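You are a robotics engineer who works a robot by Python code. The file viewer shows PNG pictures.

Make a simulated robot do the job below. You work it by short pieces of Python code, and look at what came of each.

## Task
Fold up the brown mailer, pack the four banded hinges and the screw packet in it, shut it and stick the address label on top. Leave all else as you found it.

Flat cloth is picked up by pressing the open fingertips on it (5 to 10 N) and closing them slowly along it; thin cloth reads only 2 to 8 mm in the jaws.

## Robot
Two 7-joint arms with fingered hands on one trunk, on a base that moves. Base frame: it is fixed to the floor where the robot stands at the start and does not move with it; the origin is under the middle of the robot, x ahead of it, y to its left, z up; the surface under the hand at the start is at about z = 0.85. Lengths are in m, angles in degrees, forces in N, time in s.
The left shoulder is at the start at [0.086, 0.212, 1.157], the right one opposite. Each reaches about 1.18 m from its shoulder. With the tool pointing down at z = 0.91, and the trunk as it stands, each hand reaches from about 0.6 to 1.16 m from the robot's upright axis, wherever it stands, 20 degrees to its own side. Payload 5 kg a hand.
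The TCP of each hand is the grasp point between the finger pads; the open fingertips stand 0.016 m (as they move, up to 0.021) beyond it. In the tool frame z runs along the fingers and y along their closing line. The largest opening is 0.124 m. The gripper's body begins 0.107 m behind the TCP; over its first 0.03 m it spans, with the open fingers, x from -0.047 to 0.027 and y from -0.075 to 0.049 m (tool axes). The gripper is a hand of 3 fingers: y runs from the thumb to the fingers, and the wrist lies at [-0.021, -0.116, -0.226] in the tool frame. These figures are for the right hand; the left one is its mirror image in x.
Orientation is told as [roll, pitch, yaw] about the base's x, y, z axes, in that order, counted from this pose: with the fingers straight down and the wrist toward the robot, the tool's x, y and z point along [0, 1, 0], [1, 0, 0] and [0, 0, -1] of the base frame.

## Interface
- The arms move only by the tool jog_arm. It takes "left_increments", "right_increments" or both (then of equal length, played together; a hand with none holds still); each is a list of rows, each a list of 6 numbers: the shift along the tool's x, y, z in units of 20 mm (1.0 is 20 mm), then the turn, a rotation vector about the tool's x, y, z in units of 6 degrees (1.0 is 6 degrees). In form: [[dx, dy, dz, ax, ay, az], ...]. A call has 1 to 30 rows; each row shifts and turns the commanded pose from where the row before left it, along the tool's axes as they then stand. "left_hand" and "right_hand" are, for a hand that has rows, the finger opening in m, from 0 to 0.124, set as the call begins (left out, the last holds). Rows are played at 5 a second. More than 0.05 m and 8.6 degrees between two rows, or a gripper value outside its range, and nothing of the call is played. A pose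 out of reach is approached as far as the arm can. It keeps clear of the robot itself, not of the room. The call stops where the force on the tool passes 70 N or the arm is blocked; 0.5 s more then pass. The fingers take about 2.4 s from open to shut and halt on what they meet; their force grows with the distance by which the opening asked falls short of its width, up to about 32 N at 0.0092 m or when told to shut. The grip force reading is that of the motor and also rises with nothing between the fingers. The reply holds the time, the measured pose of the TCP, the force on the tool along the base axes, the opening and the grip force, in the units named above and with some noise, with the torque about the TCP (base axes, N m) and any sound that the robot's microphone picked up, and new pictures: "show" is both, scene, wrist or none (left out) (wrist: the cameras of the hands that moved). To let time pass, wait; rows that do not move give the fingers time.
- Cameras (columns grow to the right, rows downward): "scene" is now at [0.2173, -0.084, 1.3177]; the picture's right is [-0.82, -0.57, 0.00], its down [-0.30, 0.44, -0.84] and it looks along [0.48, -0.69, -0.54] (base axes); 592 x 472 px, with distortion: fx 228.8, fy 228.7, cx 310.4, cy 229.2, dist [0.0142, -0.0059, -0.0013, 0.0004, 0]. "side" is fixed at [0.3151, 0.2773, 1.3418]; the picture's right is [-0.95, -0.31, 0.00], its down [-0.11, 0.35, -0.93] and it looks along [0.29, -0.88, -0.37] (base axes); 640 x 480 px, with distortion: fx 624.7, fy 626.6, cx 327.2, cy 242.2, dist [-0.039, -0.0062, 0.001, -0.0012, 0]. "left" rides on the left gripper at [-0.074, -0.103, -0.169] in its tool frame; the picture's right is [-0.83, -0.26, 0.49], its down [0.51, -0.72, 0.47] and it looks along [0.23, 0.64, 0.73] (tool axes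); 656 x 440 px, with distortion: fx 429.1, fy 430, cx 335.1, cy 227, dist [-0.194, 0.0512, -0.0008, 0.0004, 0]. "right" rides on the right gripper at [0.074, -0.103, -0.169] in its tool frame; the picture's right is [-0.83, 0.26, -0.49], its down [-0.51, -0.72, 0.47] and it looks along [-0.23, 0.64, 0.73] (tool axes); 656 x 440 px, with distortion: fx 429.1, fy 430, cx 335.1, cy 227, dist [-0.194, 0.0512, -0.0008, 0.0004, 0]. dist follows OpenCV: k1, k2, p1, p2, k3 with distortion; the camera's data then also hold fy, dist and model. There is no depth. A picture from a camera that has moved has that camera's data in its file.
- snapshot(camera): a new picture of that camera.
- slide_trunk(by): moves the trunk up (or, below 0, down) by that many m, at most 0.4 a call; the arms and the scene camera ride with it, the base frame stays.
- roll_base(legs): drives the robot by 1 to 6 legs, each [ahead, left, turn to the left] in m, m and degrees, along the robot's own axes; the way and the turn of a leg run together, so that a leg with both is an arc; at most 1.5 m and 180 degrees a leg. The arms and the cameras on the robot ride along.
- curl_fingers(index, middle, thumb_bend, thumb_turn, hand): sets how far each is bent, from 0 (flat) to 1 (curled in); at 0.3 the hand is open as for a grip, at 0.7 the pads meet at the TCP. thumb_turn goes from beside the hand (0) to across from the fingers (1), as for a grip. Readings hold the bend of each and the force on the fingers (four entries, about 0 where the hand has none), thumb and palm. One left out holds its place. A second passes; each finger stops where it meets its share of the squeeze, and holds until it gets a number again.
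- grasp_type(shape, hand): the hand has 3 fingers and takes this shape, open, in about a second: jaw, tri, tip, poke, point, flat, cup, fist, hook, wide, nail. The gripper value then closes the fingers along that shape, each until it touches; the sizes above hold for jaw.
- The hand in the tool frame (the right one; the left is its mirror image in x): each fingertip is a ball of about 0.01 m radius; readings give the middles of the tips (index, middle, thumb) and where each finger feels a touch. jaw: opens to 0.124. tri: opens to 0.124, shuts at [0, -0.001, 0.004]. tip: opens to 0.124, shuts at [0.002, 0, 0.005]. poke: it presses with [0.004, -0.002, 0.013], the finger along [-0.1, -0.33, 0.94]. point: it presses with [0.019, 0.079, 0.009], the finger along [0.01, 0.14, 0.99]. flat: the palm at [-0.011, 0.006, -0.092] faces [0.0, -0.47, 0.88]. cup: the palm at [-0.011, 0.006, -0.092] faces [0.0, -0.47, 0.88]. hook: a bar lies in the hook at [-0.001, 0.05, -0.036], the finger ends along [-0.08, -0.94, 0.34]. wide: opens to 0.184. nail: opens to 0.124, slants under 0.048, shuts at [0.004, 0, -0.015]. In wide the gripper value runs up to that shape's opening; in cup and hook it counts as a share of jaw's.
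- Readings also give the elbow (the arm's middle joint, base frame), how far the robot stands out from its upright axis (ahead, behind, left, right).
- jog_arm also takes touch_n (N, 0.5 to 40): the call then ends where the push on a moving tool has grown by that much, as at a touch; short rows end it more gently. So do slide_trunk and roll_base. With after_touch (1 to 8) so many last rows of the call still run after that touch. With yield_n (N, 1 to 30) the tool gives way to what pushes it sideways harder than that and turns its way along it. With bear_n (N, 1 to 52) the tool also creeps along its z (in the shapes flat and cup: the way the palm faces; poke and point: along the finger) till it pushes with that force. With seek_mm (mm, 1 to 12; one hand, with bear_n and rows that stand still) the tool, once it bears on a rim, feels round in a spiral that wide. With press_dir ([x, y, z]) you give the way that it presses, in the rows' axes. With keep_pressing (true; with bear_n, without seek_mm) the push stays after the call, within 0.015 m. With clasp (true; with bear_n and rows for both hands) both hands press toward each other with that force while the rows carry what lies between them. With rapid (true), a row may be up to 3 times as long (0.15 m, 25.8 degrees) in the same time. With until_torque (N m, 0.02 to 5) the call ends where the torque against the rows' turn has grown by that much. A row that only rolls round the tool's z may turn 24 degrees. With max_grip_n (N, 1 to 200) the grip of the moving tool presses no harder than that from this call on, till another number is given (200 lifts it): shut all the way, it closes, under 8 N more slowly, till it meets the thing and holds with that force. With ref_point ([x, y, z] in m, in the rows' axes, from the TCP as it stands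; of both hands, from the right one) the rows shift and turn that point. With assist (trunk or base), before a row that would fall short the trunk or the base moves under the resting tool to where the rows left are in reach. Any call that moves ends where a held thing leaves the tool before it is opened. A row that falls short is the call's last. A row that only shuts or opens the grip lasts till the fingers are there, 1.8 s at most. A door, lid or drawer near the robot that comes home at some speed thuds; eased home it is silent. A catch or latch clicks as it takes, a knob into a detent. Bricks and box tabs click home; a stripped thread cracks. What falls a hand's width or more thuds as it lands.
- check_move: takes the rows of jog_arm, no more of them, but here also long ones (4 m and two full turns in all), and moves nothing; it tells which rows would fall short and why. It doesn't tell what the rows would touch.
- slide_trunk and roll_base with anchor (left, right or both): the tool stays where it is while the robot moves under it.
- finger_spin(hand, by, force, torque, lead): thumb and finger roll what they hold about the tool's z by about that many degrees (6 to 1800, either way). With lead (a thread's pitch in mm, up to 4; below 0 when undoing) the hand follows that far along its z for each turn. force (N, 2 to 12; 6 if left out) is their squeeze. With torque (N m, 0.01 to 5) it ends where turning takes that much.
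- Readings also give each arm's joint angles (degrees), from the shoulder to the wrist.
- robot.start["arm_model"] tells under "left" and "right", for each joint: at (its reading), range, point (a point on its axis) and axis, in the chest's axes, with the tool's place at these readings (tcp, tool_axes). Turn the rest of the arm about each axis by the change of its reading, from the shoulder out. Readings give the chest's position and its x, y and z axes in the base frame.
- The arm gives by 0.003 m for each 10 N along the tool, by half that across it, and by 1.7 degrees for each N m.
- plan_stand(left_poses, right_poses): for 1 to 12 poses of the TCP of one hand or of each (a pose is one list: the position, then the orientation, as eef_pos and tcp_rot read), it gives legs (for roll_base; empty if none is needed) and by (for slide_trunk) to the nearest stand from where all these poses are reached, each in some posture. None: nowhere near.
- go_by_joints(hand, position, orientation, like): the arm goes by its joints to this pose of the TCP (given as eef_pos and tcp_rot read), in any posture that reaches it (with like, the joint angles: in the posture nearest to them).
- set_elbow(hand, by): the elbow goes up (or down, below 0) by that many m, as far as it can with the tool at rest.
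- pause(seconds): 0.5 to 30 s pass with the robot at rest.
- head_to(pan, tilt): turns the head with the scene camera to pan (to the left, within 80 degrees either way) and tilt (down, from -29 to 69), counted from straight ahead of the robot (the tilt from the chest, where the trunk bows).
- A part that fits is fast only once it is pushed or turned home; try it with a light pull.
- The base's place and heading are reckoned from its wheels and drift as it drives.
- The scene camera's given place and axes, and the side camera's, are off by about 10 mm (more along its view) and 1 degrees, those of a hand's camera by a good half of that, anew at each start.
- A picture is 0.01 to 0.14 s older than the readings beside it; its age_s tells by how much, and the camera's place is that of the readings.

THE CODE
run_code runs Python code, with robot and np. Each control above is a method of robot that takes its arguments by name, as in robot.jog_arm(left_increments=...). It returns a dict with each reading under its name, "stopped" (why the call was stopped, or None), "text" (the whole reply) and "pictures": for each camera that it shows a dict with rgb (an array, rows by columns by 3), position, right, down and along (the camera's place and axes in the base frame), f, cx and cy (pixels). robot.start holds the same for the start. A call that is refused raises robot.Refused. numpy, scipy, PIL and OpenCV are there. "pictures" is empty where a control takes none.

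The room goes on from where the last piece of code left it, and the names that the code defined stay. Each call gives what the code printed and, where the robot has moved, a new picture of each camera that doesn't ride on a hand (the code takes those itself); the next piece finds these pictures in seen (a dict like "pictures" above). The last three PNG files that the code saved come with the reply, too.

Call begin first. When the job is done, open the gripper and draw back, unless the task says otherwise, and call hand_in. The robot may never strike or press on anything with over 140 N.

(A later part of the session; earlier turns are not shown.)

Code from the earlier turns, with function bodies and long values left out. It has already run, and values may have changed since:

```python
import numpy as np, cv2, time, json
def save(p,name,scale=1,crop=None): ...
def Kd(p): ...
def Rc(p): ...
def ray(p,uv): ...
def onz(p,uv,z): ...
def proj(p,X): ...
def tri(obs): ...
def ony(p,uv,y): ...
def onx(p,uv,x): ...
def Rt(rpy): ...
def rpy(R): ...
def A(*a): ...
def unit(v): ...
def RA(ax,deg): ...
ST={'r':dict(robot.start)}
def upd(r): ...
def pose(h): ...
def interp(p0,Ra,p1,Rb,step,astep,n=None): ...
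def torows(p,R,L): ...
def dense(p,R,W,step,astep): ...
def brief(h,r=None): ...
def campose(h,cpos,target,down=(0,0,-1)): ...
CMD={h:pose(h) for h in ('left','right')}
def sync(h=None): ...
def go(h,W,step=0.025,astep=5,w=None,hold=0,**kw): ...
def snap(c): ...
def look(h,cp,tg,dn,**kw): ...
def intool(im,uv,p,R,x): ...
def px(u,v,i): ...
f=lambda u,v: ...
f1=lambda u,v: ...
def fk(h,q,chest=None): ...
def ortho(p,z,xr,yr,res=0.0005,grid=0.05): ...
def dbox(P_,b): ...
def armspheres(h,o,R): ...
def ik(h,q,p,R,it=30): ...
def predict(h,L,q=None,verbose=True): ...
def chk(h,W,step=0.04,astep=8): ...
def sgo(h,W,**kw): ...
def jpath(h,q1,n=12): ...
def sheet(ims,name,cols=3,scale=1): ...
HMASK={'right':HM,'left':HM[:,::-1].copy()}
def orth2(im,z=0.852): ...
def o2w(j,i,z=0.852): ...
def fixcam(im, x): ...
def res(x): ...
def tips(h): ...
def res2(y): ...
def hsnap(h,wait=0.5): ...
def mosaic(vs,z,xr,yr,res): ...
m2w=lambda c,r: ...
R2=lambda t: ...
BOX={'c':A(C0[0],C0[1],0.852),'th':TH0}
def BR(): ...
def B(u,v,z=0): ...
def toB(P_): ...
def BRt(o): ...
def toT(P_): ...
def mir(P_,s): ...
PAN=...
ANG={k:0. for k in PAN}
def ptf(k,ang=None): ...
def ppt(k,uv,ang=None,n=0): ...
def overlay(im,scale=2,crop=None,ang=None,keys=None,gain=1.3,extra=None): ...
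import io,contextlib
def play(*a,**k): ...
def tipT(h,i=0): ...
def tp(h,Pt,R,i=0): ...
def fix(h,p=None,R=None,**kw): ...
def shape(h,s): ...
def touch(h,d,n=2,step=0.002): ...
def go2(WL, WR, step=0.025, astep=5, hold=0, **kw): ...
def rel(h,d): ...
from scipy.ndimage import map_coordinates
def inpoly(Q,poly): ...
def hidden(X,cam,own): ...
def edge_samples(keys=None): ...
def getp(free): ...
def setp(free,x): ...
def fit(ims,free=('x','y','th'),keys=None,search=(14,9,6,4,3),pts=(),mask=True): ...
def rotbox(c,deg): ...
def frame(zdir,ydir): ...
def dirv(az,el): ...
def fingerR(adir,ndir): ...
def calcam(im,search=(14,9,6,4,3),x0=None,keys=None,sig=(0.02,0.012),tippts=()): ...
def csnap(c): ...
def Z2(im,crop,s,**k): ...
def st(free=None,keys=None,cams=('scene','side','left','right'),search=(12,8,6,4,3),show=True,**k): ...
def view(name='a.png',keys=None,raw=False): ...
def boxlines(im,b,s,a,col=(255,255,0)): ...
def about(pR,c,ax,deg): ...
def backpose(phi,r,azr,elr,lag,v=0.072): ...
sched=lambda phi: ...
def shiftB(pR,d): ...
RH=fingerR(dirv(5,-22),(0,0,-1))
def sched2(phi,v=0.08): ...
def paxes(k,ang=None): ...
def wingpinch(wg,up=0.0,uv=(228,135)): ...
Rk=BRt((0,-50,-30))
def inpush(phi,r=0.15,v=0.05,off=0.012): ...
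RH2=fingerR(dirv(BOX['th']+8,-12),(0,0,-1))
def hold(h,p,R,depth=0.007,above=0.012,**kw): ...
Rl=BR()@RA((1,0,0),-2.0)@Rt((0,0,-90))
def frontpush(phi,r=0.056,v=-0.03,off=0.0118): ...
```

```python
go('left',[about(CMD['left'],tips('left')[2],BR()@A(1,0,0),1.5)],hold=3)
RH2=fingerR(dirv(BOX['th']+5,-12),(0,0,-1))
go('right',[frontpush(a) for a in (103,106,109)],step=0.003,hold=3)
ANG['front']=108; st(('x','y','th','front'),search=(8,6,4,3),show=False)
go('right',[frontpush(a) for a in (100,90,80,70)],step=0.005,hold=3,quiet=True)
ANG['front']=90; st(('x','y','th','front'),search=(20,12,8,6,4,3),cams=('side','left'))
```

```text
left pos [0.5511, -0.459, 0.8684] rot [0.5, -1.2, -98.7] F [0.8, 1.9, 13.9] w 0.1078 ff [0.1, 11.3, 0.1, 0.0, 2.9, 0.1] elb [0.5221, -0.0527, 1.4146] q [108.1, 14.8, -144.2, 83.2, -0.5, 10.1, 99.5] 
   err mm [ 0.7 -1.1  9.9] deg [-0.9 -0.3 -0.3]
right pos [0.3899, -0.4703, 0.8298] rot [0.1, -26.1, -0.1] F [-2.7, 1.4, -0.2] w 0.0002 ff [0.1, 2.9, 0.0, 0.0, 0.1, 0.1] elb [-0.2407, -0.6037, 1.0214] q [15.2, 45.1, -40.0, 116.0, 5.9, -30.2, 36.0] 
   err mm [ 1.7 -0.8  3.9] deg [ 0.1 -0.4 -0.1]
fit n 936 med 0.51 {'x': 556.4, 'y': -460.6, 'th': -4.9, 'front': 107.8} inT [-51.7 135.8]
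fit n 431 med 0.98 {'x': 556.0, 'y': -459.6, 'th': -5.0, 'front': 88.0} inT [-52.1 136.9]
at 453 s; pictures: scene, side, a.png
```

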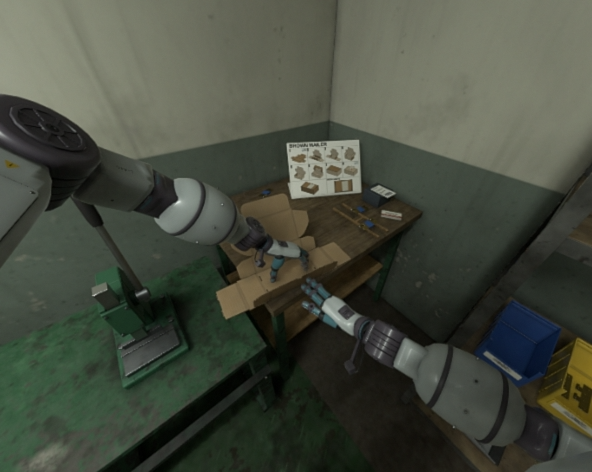

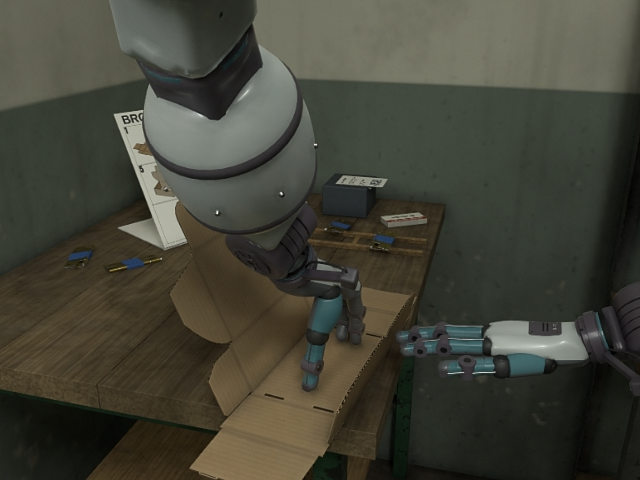

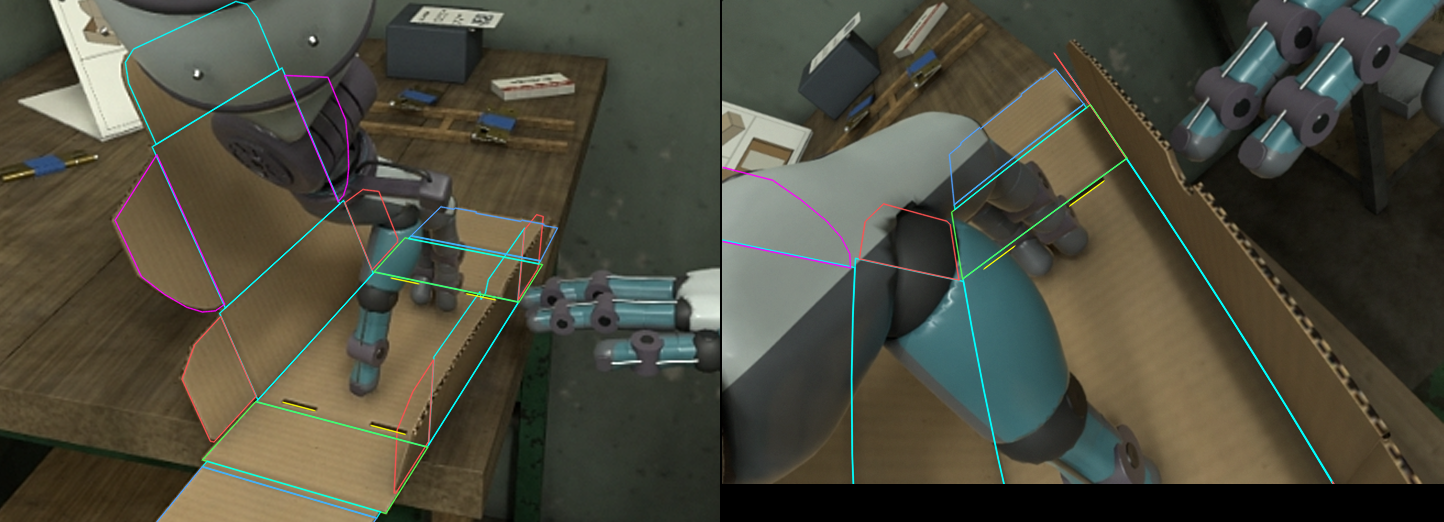

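```python
def kids(k): return [k]+sum([kids(j) for j in PAN if PAN[j][0]==k],[])
def scan(k,lo,hi,step=2,ims=None,keys=None,refine=True):
    ims=list(IM.values()) if ims is None else ims; keys=keys or kids(k)
    G=[cv2.GaussianBlur(np.log(im['rgb'].astype('f4')[...,:2].mean(2)+12),(0,0),0.9) for im in ims]; sc=[]; As=np.arange(lo,hi+0.1,step)
    for a in As:
        ANG[k]=float(a); ES=edge_samples(keys); tot=0;cnt=0
        for im,g in zip(ims,G):
            H,W=g.shape
            for kk,S in ES.items():
                X=ppt(kk,S[:,:2]); Xc=(X-A(im['position']))@Rc(im).T; uv=proj(im,X); t=proj(im,ppt(kk,S[:,:2]+S[:,2:]))-uv; t/=np.linalg.norm(t,axis=1,keepdims=True)+1e-9; n=np.c_[-t[:,1],t[:,0]]
                ok=(Xc[:,2]>0.03)&(np.hypot(Xc[:,0],Xc[:,1])<1.4*Xc[:,2])&(uv[:,0]>4)&(uv[:,0]<W-5)&(uv[:,1]>4)&(uv[:,1]<H-5)&~hidden(X,im['position'],kk)
                if 'hand' in im: ok[ok]&=HMASK[im['hand']][uv[ok,1].astype(int),uv[ok,0].astype(int)]==0
                if not ok.any(): continue
                s=np.arange(-3,3.1,1); pr=0
                for o in (-3,0,3):
                    Q=uv[ok,None]+n[ok,None]*s[None,:,None]+t[ok,None]*o; pr=pr+map_coordinates(g,[Q[...,1],Q[...,0]],order=1,mode='nearest')/3
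                tot+=np.minimum(np.abs(pr[:,2:]-pr[:,:-2]).max(1),0.15).sum(); cnt+=ok.sum()
        sc.append(tot/(cnt+10))
    sc=A(sc); ANG[k]=float(As[sc.argmax()]); print('scan',k,[(int(As[i]),round(sc[i],3)) for i in np.argsort(-sc)[:4]],end=' ')
    if refine: fit(ims,free=(k,),keys=keys,search=(4,3))
scan('front',60,110); print(ST['r']['right_finger forces']); view()
```

```text
scan front [(76, np.float64(0.114)), (78, np.float64(0.108)), (74, np.float64(0.103)), (80, np.float64(0.092))] fit n 185 med 0.89 {'front': 76.7} inT [-52.1 136.9]
[0.0, 0.0, 0.1, 0.0, 0.0, 0.1]
at 453 s; pictures: a.png
```

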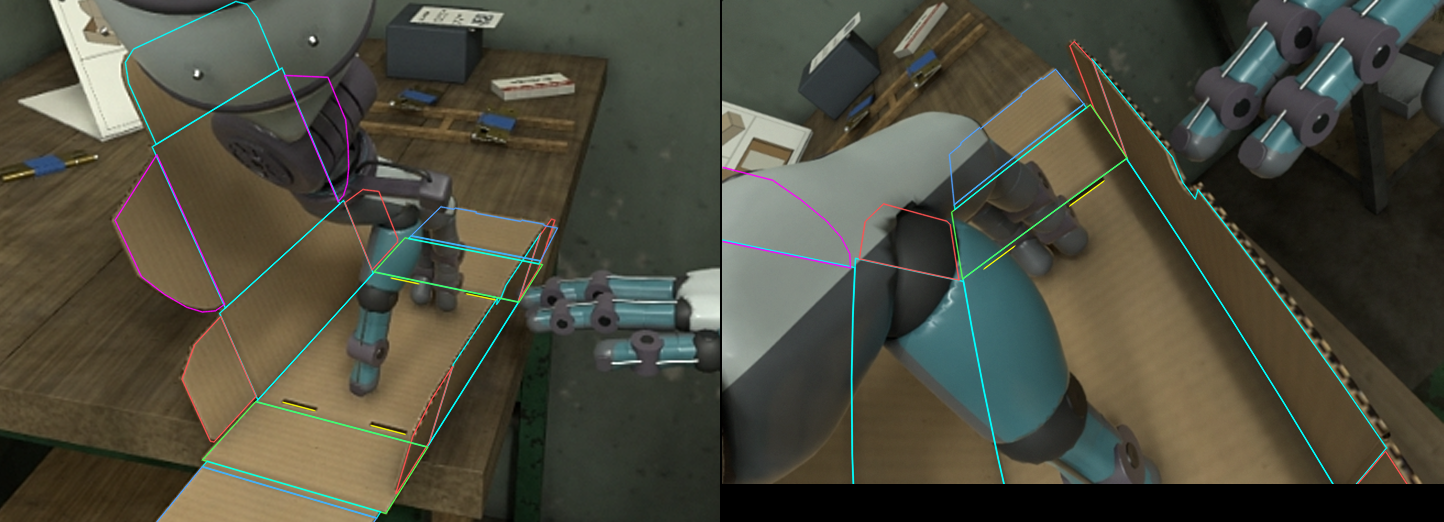

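```python
def free(h,W,step=0.01,astep=5,**kw):
    """like go, but carries on if only a 'held thing left' notice stops it"""
    W=[(A(p),R) for p,R in W]; W=[(p,CMD[h][1] if R is None else R) for p,R in W]
    for p,R in W:
        for _ in range(3):
            with contextlib.redirect_stdout(io.StringIO()) as b: r=go(h,[(p,R)],step=step,astep=astep,quiet=True,**kw)
            if not r['stopped']: break
            if 'held thing left' not in r['stopped']: print(b.getvalue()); return r
    return r
def unhold(h,up=0.012):
    p,R=pose(h); free(h,[(p+A(0,0,up),CMD[h][1])],step=0.004)
unhold('left'); Rl=BR()@RA((1,0,0),-1.2)@Rt((0,0,-90))
hold('left',B(0.02,0,0.017),Rl,0.007)
st(('x','y','th'),cams=('side','left','scene'),search=(6,4,3),show=False)
go('right',[frontpush(a) for a in (80,90,100,110,118,124,128)],step=0.004,hold=3)
ANG['front']=124; st(('x','y','th','front'),search=(8,6,4,3),show=False)
go('right',[frontpush(a) for a in (115,100,90,75)],step=0.005,hold=3,quiet=True)
st(cams=('side','left'),show=False); scan('front',70,110); view()
```

```text
hold left [-0.59, 0.87, 13.89] [0.1, 7.8, 0.1, 0.0, 6.3, 0.0] [[11.0, -65.0, 12.0], [35.0, -66.0, 12.0], [20.0, 66.0, 10.0]]
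fit n 902 med 0.50 {'x': 556.2, 'y': -460.3, 'th': -4.9} inT [-51.9 136.2]
right pos [0.4051, -0.4736, 0.831] rot [0.1, -26.5, -0.2] F [-2.1, 0.0, 2.0] w 0.0002 ff [0.1, 2.8, 0.1, 0.1, 0.0, 0.0] elb [-0.2286, -0.603, 1.0195] q [17.2, 44.3, -41.0, 114.5, 6.5, -30.3, 35.9] 
   err mm [ 1.8 -1.5  5.7] deg [ 0.1 -0.8 -0.2]
fit n 938 med 0.52 {'x': 556.4, 'y': -460.9, 'th': -4.8, 'front': 119.6} inT [-51.8 135.6]
scan front [(86, np.float64(0.118)), (84, np.float64(0.117)), (88, np.float64(0.101)), (90, np.float64(0.093))] fit n 188 med 0.50 {'front': 86.2} inT [-51.8 135.6]
at 468 s; pictures: scene, side, a.png
```

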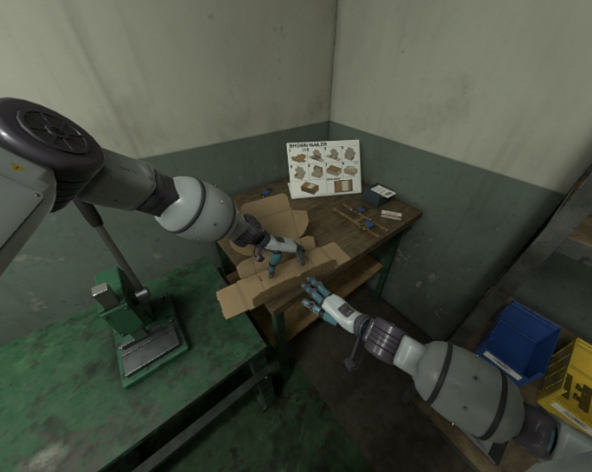

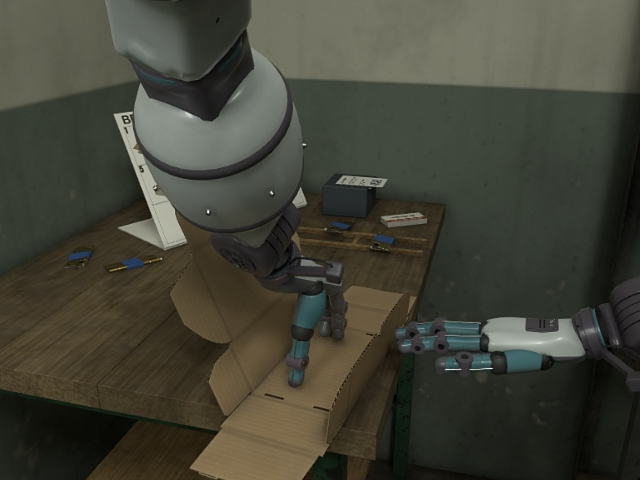

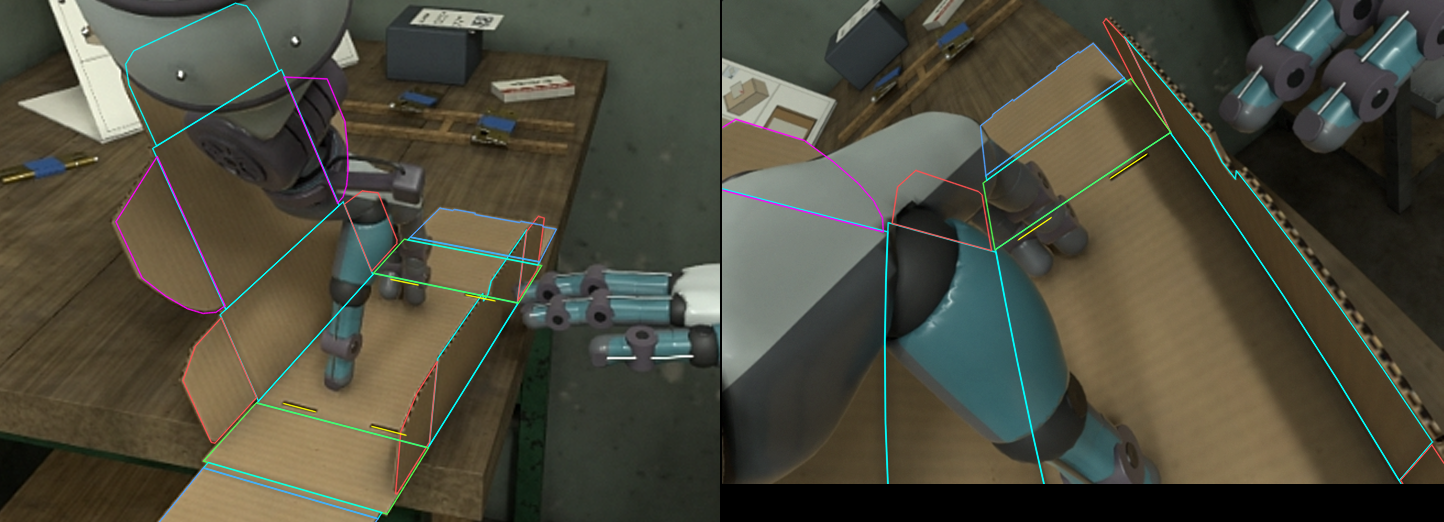

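```python
go('right',[frontpush(a,r=0.058) for a in (90,110,120,128,135)],step=0.004,hold=3)
ANG['front']=126; st(('front',),search=(8,6,4,3),show=False,keys=kids('front'))
go('right',[frontpush(a) for a in (115,100,90,75)]+[tp('right',B(-0.13,-0.05,0.09),RH2,1)],step=0.006,hold=1,quiet=True)
st(cams=('side','left'),show=False); scan('front',70,110)
shape('right','jaw')
Rr=BR()@RA((0,1,0),-1.2)@Rt((0,0,0))
sgo('right',[(B(-0.16,-0.18,0.12),BRt((0,-15,0))),(B(0,-0.222,0.12),Rr),(B(0,-0.222,0.04),Rr)],w=0.07,quiet=True)
hold('right',B(0,-0.222,0.017),Rr,0.007)
st(('x','y','th'),search=(6,4,3))
```

```text
right pos [0.4114, -0.4749, 0.8284] rot [0.1, -26.4, -0.2] F [-3.0, -1.0, 0.7] w 0.0002 ff [0.1, 2.9, 0.0, 0.0, 0.1, 0.0] elb [-0.2197, -0.6034, 1.0181] q [18.3, 43.7, -41.6, 113.3, 6.9, -30.1, 35.4] 
   err mm [-0.5 -2.   5.7] deg [ 0.1 -0.7 -0.2]
fit n 314 med 0.51 {'front': 128.0} inT [-51.8 135.6]
scan front [(94, np.float64(0.131)), (96, np.float64(0.128)), (92, np.float64(0.123)), (98, np.float64(0.115))] fit n 189 med 0.50 {'front': 94.1} inT [-51.8 135.6]
right jaw [[0.008, 0.0712, 0.0036], [-0.0149, 0.0722, 0.0048], [-0.0002, -0.0728, 0.0022]]
  pred right clear (0.069, 'upper', 'shelf') ikerr 0.0000 q [ 56.  41. -53.  83.  53. -53.   9.] elb [-0.03 -0.68  1.12]
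hold right [-0.01, -0.53, 13.41] [0.0, 0.7, 0.1, 0.0, 12.4, 0.1] [[47.0, -216.0, 12.0], [46.0, -238.0, 12.0], [-44.0, -223.0, 14.0]]
fit n 999 med 0.51 {'x': 556.6, 'y': -461.7, 'th': -4.5} inT [-51.6 134.7]
at 489 s; pictures: scene, side, a.png
```

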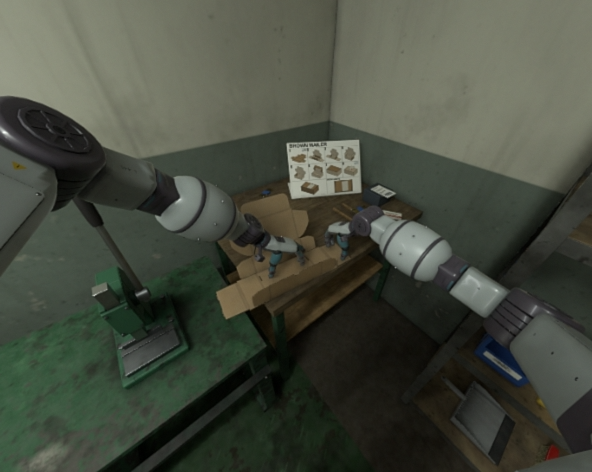

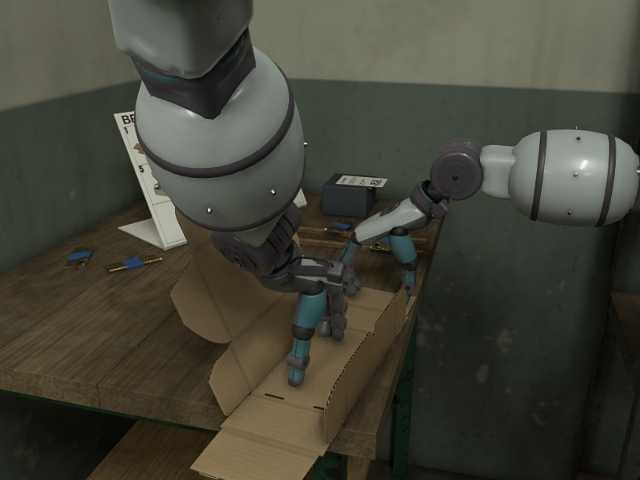

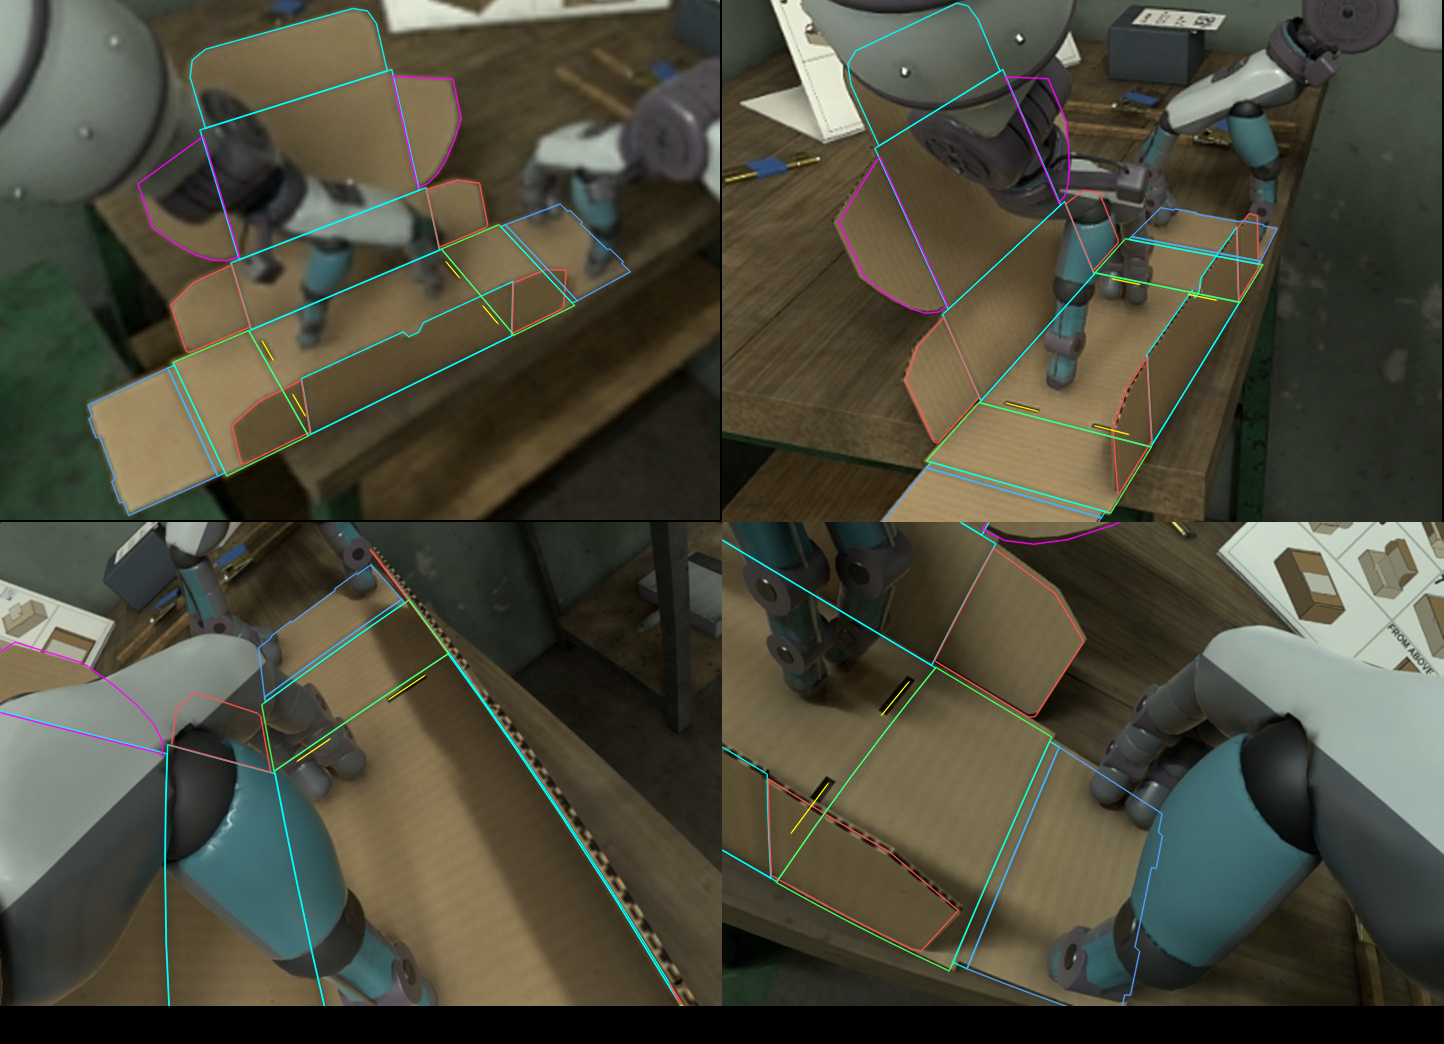

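```python
go('right',[about(CMD['right'],tips('right')[2],BR()@A(0,1,0),1.5)],hold=3)
unhold('left'); sgo('left',[rel('left',(0,0,0.09))],quiet=True)
ANG['front']=93
def wingpull(phi,r=0.15,v=0.113,off=0.0118,t=A(-0.0085,0.026,0.004),up=0):
    Q=BR()@RA((0,-1,0),phi); R=BR()@Rt((0,np.interp(phi,[66,100,135],[8,-12,-38]),0))@RA((0,0,1),12)
    return tp('left',B(0.0673,v,0)+Q@A(r+up,0,-off),R,t)
pre=[(B(0.03,0.13,0.27),BRt((0,0,-50))),wingpull(66,up=0.075,off=0.025)]
L=dense(*CMD['left'],pre+[wingpull(66,off=0.025)]+[wingpull(a) for a in range(70,136,5)],0.03,8)
predict('left',L[:12]);predict('left',L)
print(rpy(wingpull(66)[1]))
print(chk('left',pre+[wingpull(66,off=0.025),wingpull(100),wingpull(135)]))
```

```text
right pos [0.5399, -0.683, 0.8684] rot [0.0, -0.1, -4.7] F [0.5, -1.4, 12.6] w 0.0693 ff [3.3, 1.8, 0.1, 0.0, 7.3, 0.0] elb [-0.0167, -0.669, 1.1125] q [54.5, 38.8, -51.7, 80.2, 51.9, -53.2, 7.1] 
   err mm [0.2 0.2 6.9] deg [-0.3 -0.5  0.2]
  pred left clear (0.138, 'fore', 'lever') ikerr 0.0000 q [ 119.   15. -147.   86.    1.   14.  107.] elb [ 0.5  -0.04  1.5 ]
  pred left clear (-0.015, 'fore', 'lever') ikerr 0.1724 q [ 119.   35. -147.   93.   -1.  -12.  154.] elb [0.52 0.12 1.48]
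  pred left clear (-0.015, 'fore', 'lever') ikerr 0.1724 q [ 109.    8. -147.  120.   22. -102.  147.] elb [ 0.5  -0.1   1.42]
[ -1.6737   7.8241 -16.605 ]
  pred left clear (-0.028, 'fore', 'lever') ikerr 0.1717 q [ 109.    8. -147.  120.   22. -102.  146.] elb [ 0.5  -0.1   1.42]
  CHECK left hand would fall short: row 7, 8, 9, 10, 11 (row 7: joint 5, 7 at its end (1 is at the shoulder); short by 0.018 m and 5.0 degrees; another posture of the arm reaches the last pose; with assist the robot looks for a place from which the rows are in reach)
left fingertips at the last pose, as now bent (base frame): [[0.566, -0.359, 0.996], [0.572, -0.336, 0.999], [0.47, -0.316, 0.919]]
False
at 494 s; pictures: scene, side
```

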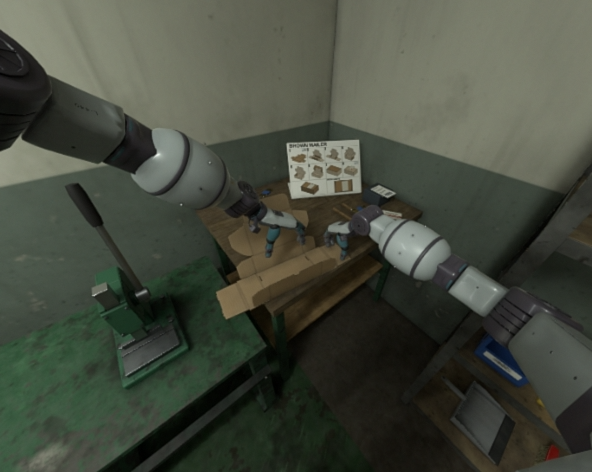

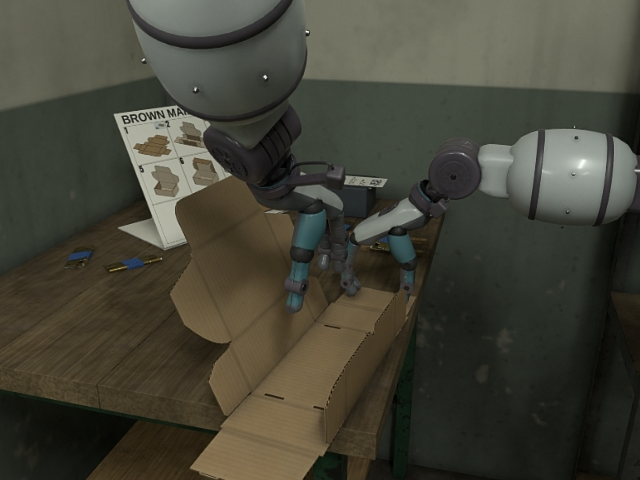

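```python
sgo('left',[(B(-0.01,0.05,0.16),BRt((0,0,-70)))],quiet=True)
upd(robot.set_elbow(hand='left',by=-0.2)); brief('left'); upd(robot.set_elbow(hand='left',by=-0.15)); sync('left'); brief('left')
pre=[(B(0.03,0.13,0.27),BRt((0,0,-50))),wingpull(66,up=0.075,off=0.025)]
print(chk('left',pre+[wingpull(66,off=0.025),wingpull(100),wingpull(135)]))
```

```text
pred left clear (0.113, 'fore', 'lever') ikerr 0.0464 q [ 124.   23. -147.   99.  -21.    3.  142.] elb [0.51 0.03 1.53]
left pos [0.5518, -0.4131, 1.0198] rot [0.4, -0.3, -74.3] F [0.4, -0.2, 0.7] w 0.1112 ff [0.0, 0.0, 0.1, 0.1, 0.0, 0.1] elb [0.3156, -0.0238, 0.976] q [39.9, 4.4, -16.6, 103.9, -150.7, 96.2, 163.1] 
left pos [0.5517, -0.4132, 1.0197] rot [0.4, -0.3, -74.3] F [-0.4, -0.9, 0.1] w 0.1112 ff [0.1, 0.0, 0.1, 0.1, 0.0, 0.0] elb [0.2881, -0.0559, 0.9701] q [38.5, -0.8, -11.9, 103.8, -155.5, 98.8, 157.9] 
  pred left clear (0.058, 'fore', 'lever') ikerr 0.1605 q [  -3.   -2.   -2.  122. -163.   29.  161.] elb [-0.01  0.1   0.9 ]
  CHECK left hand would fall short: row 5, 6, 7, 8, 9 (row 5: joint 5, 7 at its end (1 is at the shoulder); short by 0.016 m and 5.0 degrees; another posture of the arm reaches the last pose; with assist the robot looks for a place from which the rows are in reach)
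left fingertips at the last pose, as now bent (base frame): [[0.565, -0.357, 0.988], [0.571, -0.334, 0.992], [0.468, -0.313, 0.912]]
False
at 502 s; pictures: scene, side
```

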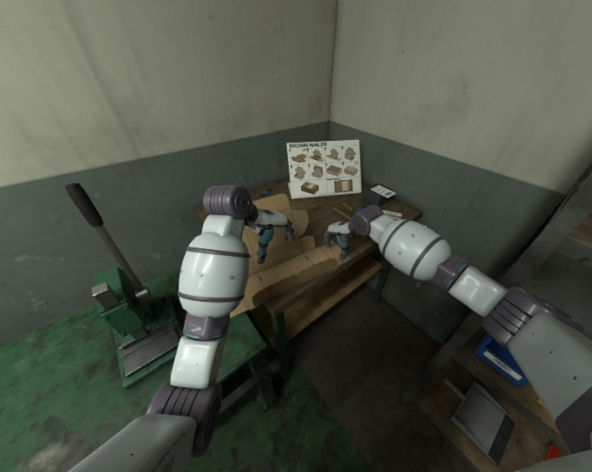

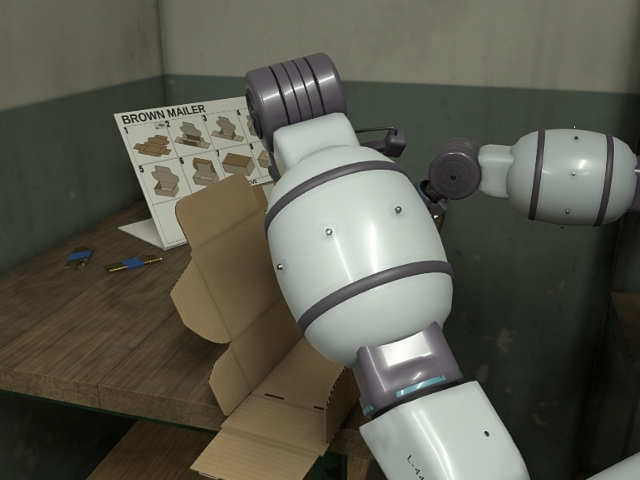

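```python
sgo('left',[rel('left',(-0.03,0.03,0.12))],quiet=True); brief('left')
q=A(ST['r']['left_joint angles']); W=[]
for j6 in np.linspace(q[5],15,8)[1:]:
    qq=q.copy(); qq[5]=j6; o,R,_=fk('left',qq); W.append((o[7],R)); print(o[7].round(2),end=' ')
sgo('left',W,step=0.03,astep=7,hold=1)
```

```text
pred left clear (0.209, 'fore', 'lever') ikerr 0.0000 q [  45.   -2.  -10.  113. -153.  114.  164.] elb [ 0.32 -0.08  1.01]
left pos [0.521, -0.3829, 1.1396] rot [0.4, -0.2, -74.3] F [-0.3, 0.2, -1.0] w 0.1112 ff [0.1, 0.1, 0.0, 0.1, 0.0, 0.0] elb [0.3667, -0.029, 1.0154] q [47.4, 6.8, -16.8, 113.0, -144.2, 108.9, 172.5] 
[ 0.54 -0.43  1.17] [ 0.56 -0.47  1.22] [ 0.57 -0.49  1.27] [ 0.58 -0.51  1.32] [ 0.59 -0.51  1.38] [ 0.59 -0.49  1.44] [ 0.58 -0.47  1.49]   pred left clear (0.188, 'fore', 'lever') ikerr 0.0001 q [  45.   -5.   -8.  113. -126.   24.  145.] elb [ 0.31 -0.1   1.  ]
left pos [0.5847, -0.4711, 1.4959] rot [160.8, -86.1, 135.9] F [0.6, -0.7, -0.3] w 0.1112 ff [0.0, 0.1, 0.1, 0.1, 0.1, 0.1] elb [0.3345, -0.0705, 1.0089] q [45.7, 0.3, -11.9, 112.8, -132.3, 19.7, 155.5] 
   err mm [0.6 0.1 1.4] deg [0.  0.2 0.2]
at 507 s; pictures: scene, side
```

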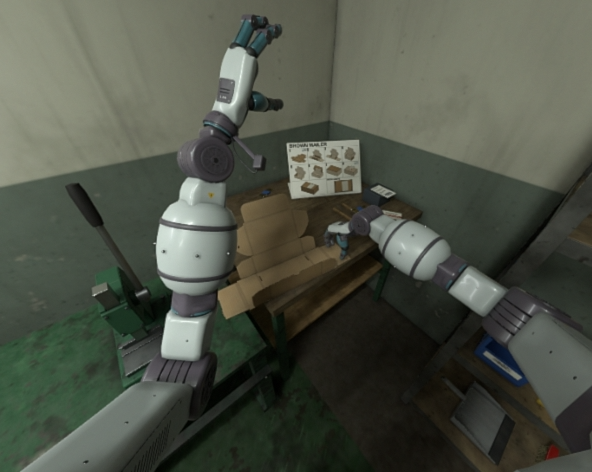

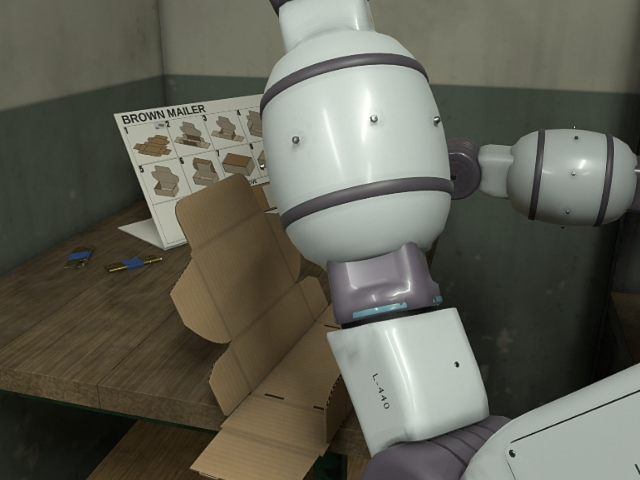

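```python
q=A(ST['r']['left_joint angles']); q1=q.copy(); q1[4]+=180; q1[5]*=-1; q1[6]-=180
o,R,_=fk('left',q1); print(o[7],q1); jpath('left',q1,5)
r=upd(robot.go_by_joints(hand='left',position=[float(v) for v in o[7]],orientation=[float(v) for v in rpy(R)],like=[float(v) for v in q1])); sync('left'); brief('left')
sgo('left',[(A(0.55,-0.36,1.27),Rt((0,-20,-55)))],quiet=True); brief('left')
pre=[(B(0.03,0.13,0.32),BRt((0,0,-40))),wingpull(66,up=0.085,off=0.025)]
print(chk('left',pre+[wingpull(66,off=0.025),wingpull(100),wingpull(135)]))
```

```text
[ 0.5849 -0.4728  1.4943] [ 45.7   0.3 -11.9 112.8  47.7 -19.7 -24.5]
0.0 [ 0.58 -0.47  1.49] [ 0.33 -0.07  1.01] (0.204, 'fore', 'lever')
0.25 [ 0.56 -0.44  1.54] [ 0.33 -0.07  1.01] (0.204, 'fore', 'lever')
0.5 [ 0.59 -0.41  1.56] [ 0.33 -0.07  1.01] (0.204, 'fore', 'lever')
0.75 [ 0.62 -0.43  1.53] [ 0.33 -0.07  1.01] (0.204, 'fore', 'lever')
1.0 [ 0.58 -0.47  1.49] [ 0.33 -0.07  1.01] (0.204, 'fore', 'lever')
Traceback (most recent call last):
  File "code68", line 4, in <module>
    r=upd(robot.go_by_joints(hand='left',position=[float(v) for v in o[7]],orientation=[float(v) for v in rpy(R)],like=[float(v) for v in q1])); sync('left'); brief('left')
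          ~~~~~~~~~~~~~~~~~~^^^^^^^^^^^^^^^^^^^^^^^^^^^^^^^^^^^^^^^^^^^^^^^^^^^^^^^^^^^^^^^^^^^^^^^^^^^^^^^^^^^^^^^^^^^^^^^^^^^^^^^^^^^^^^^^^^
Refused: it found no way there; nothing moved
at 507 s; pictures: scene, side
```

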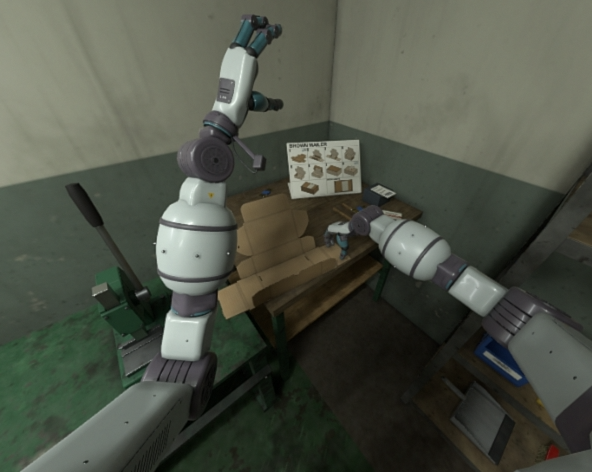

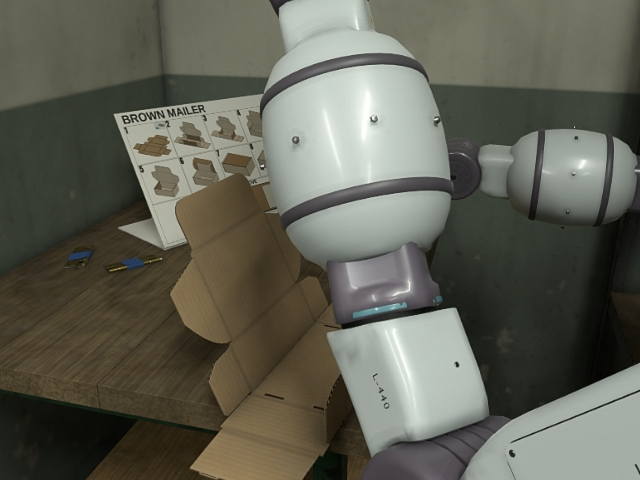

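```python
def jgo(h,Q,n=6,**kw):
    q=A(ST['r'][h+'_joint angles']); W=[]; sync(h)
    for q1 in Q:
        q1=A([a if b is None else b for a,b in zip(q,q1)])
        for t in np.linspace(0,1,n+1)[1:]:
            o,R,_=fk(h,q+(q1-q)*t); W.append((o[7],R))
        q=q1
    predict(h,dense(*CMD[h],W,0.02,4)); return go(h,W,step=0.025,astep=6,hold=1,**kw)
N=None
jgo('left',[(N,N,N,N,N,-35,N)],n=14)
```

```text
pred left clear (0.202, 'fore', 'lever') ikerr 0.0000 q [  46.   -1.  -11.  113. -134.  -34.  157.] elb [ 0.33 -0.08  1.01]
left pos [0.585, -0.2689, 1.606] rot [-157.3, -34.8, 112.4] F [0.6, -0.2, 0.4] w 0.1112 ff [0.0, 0.0, 0.0, 0.0, 0.0, 0.0] elb [0.3929, 0.0036, 1.0345] q [49.6, 12.7, -22.1, 112.2, -115.9, -47.1, 144.8] 
   err mm [ 1.8 -0.3 -2.1] deg [-0.2 -0.3 -0.1]
at 510 s; pictures: scene, side
```

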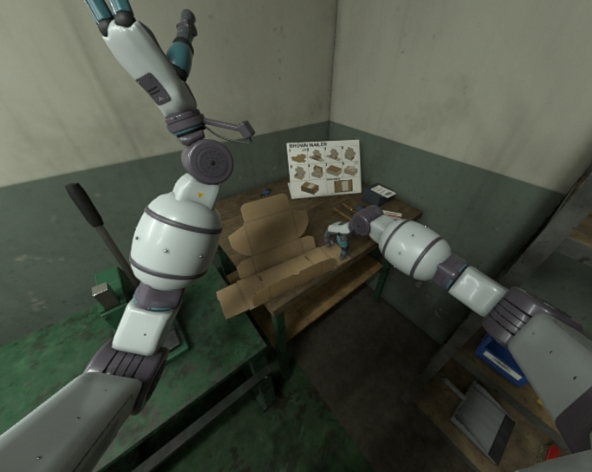

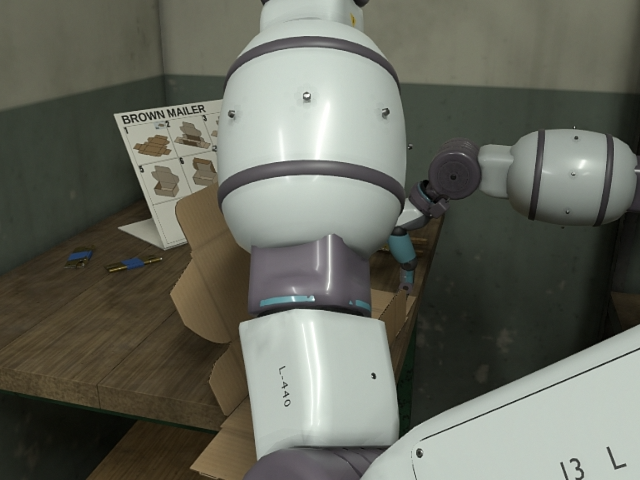

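```python
q=A(ST['r']['left_joint angles']); q1=q.copy(); q1[4:]=(35,-45,10); jpath('left',q1,5)
jgo('left',[(N,N,N,N,35,-45,10)],n=14)
sgo('left',[(A(0.57,-0.36,1.27),Rt((0,-20,-50)))],quiet=True); brief('left')
pre=[(B(0.06,0.13,0.32),BRt((0,0,-30))),wingpull(66,up=0.085,off=0.025)]
print(chk('left',pre+[wingpull(66,off=0.025),wingpull(100),wingpull(135)]))
```

```text
0.0 [ 0.59 -0.27  1.61] [0.39 0.01 1.04] (0.169, 'fore', 'lever')
0.25 [ 0.69 -0.3   1.54] [0.39 0.01 1.04] (0.169, 'fore', 'lever')
0.5 [ 0.72 -0.38  1.46] [0.39 0.01 1.04] (0.169, 'fore', 'lever')
0.75 [ 0.68 -0.46  1.38] [0.39 0.01 1.04] (0.169, 'fore', 'lever')
1.0 [ 0.58 -0.51  1.35] [0.39 0.01 1.04] (0.169, 'fore', 'lever')
  pred left clear (0.12, 'fore', 'lever') ikerr 0.0000 q [ 64.  33. -46. 112.  22. -32.  46.] elb [0.49 0.12 1.15]
left pos [0.5804, -0.5124, 1.3506] rot [-13.8, -58.5, -56.9] F [0.0, 0.7, -0.5] w 0.1112 ff [0.1, 0.0, 0.0, 0.1, 0.1, 0.0] elb [0.4972, 0.1329, 1.1789] q [67.5, 35.1, -50.9, 112.3, 17.9, -31.1, 53.9] 
   err mm [-2.   1.1  0.5] deg [0.1 0.2 0. ]
  pred left clear (0.114, 'fore', 'lever') ikerr 0.0000 q [ 82.  47. -60. 123.  46. -73.  50.] elb [0.52 0.21 1.29]
left pos [0.5706, -0.361, 1.2694] rot [-0.2, -19.9, -50.1] F [0.1, 0.7, -0.8] w 0.1112 ff [0.1, 0.0, 0.0, 0.0, 0.0, 0.0] elb [0.5185, 0.2065, 1.2896] q [82.7, 47.0, -60.7, 122.9, 46.4, -72.6, 50.4] 
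  pred left clear (0.042, 'fore', 'lever') ikerr 0.0001 q [  63.   34.  -94.  120.  -20. -103.   92.] elb [0.47 0.13 1.13]
True
at 519 s; pictures: scene, side
```

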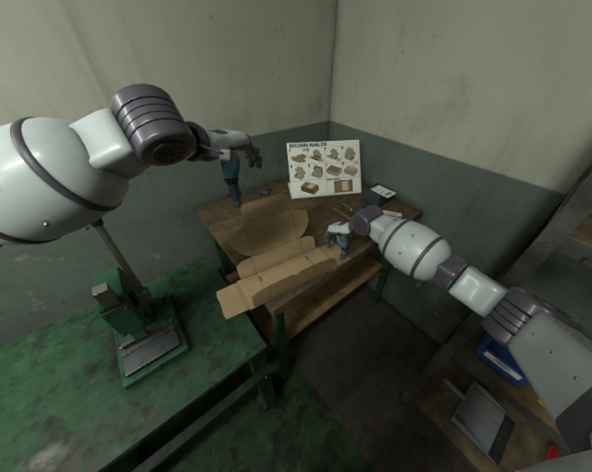

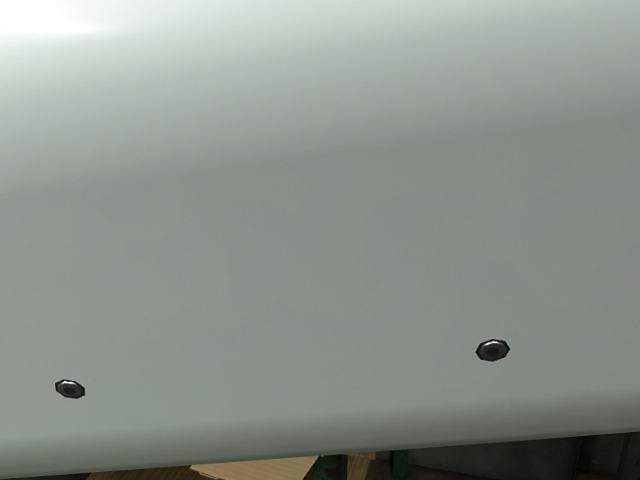

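```python
def wingpull(phi,r=0.15,v=0.117,off=0.0118,up=0):
    Q=BR()@RA((0,-1,0),phi); R=BR()@Rt((0,np.interp(phi,[66,100,135],[5,-14,-38]),0))@RA((0,0,1),12)
    return tp('left',B(0.0673,v,0)+Q@A(r+up,0,-off),R,0)
go('left',[pre[0]],w=0.035,hold=3,quiet=True)
sgo('left',[wingpull(66,up=0.075,off=0.027)],quiet=True); fix('left')
st(('x','y','th','back'),cams=('scene','left','right'),search=(6,4,3),show=False)
go('left',[wingpull(66,off=0.027)],step=0.006,touch_n=2,quiet=True)
for w in (range(66,101,5),range(105,131,5)):
    sgo('left',[wingpull(a) for a in w],step=0.006,astep=3,hold=3,quiet=True); print(ST['r']['left_mean force'],ST['r']['left_finger forces'],ST['r'].get('left_touch'),ST['r']['right_finger forces'])
ANG.update(back=122,lid=9,wgL=8); st(('x','y','th','back','lid'),search=(12,8,6,4,3))
```

```text
pred left clear (0.046, 'fore', 'lever') ikerr 0.0000 q [ 77.  37. -68.  91.  45. -82.  62.] elb [0.52 0.13 1.23]
fit n 590 med 0.50 {'x': 556.8, 'y': -461.6, 'th': -4.2, 'back': 66.4} inT [-51.4 134.8]
  pred left clear (0.069, 'fore', 'lever') ikerr 0.0000 q [ 70.  40. -76. 114.  19. -89.  81.] elb [0.5  0.16 1.19]
[0.32, -0.37, 0.06] [0.4, 0.0, 0.0, 0.0, 0.0, 0.0] [[-0.0108, 0.0184, 0.0042], None, None] [6.3, 0.6, 0.0, 0.1, 5.7, 0.0]
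  pred left clear (0.135, 'upper', 'ram') ikerr 0.0000 q [  64.   35.  -91.  121.  -16. -102.   91.] elb [0.47 0.14 1.13]
[0.27, 0.2, 0.85] [1.0, 0.0, 0.0, 0.0, 0.0, 0.0] [[-0.0109, 0.0185, 0.0059], None, None] [6.3, 0.5, 0.1, 0.1, 5.6, 0.0]
fit n 845 med 0.96 {'x': 558.0, 'y': -461.9, 'th': -4.5, 'back': 125.5, 'lid': 5.5} inT [-50.2 134.5]
at 536 s; pictures: scene, side, a.png
```

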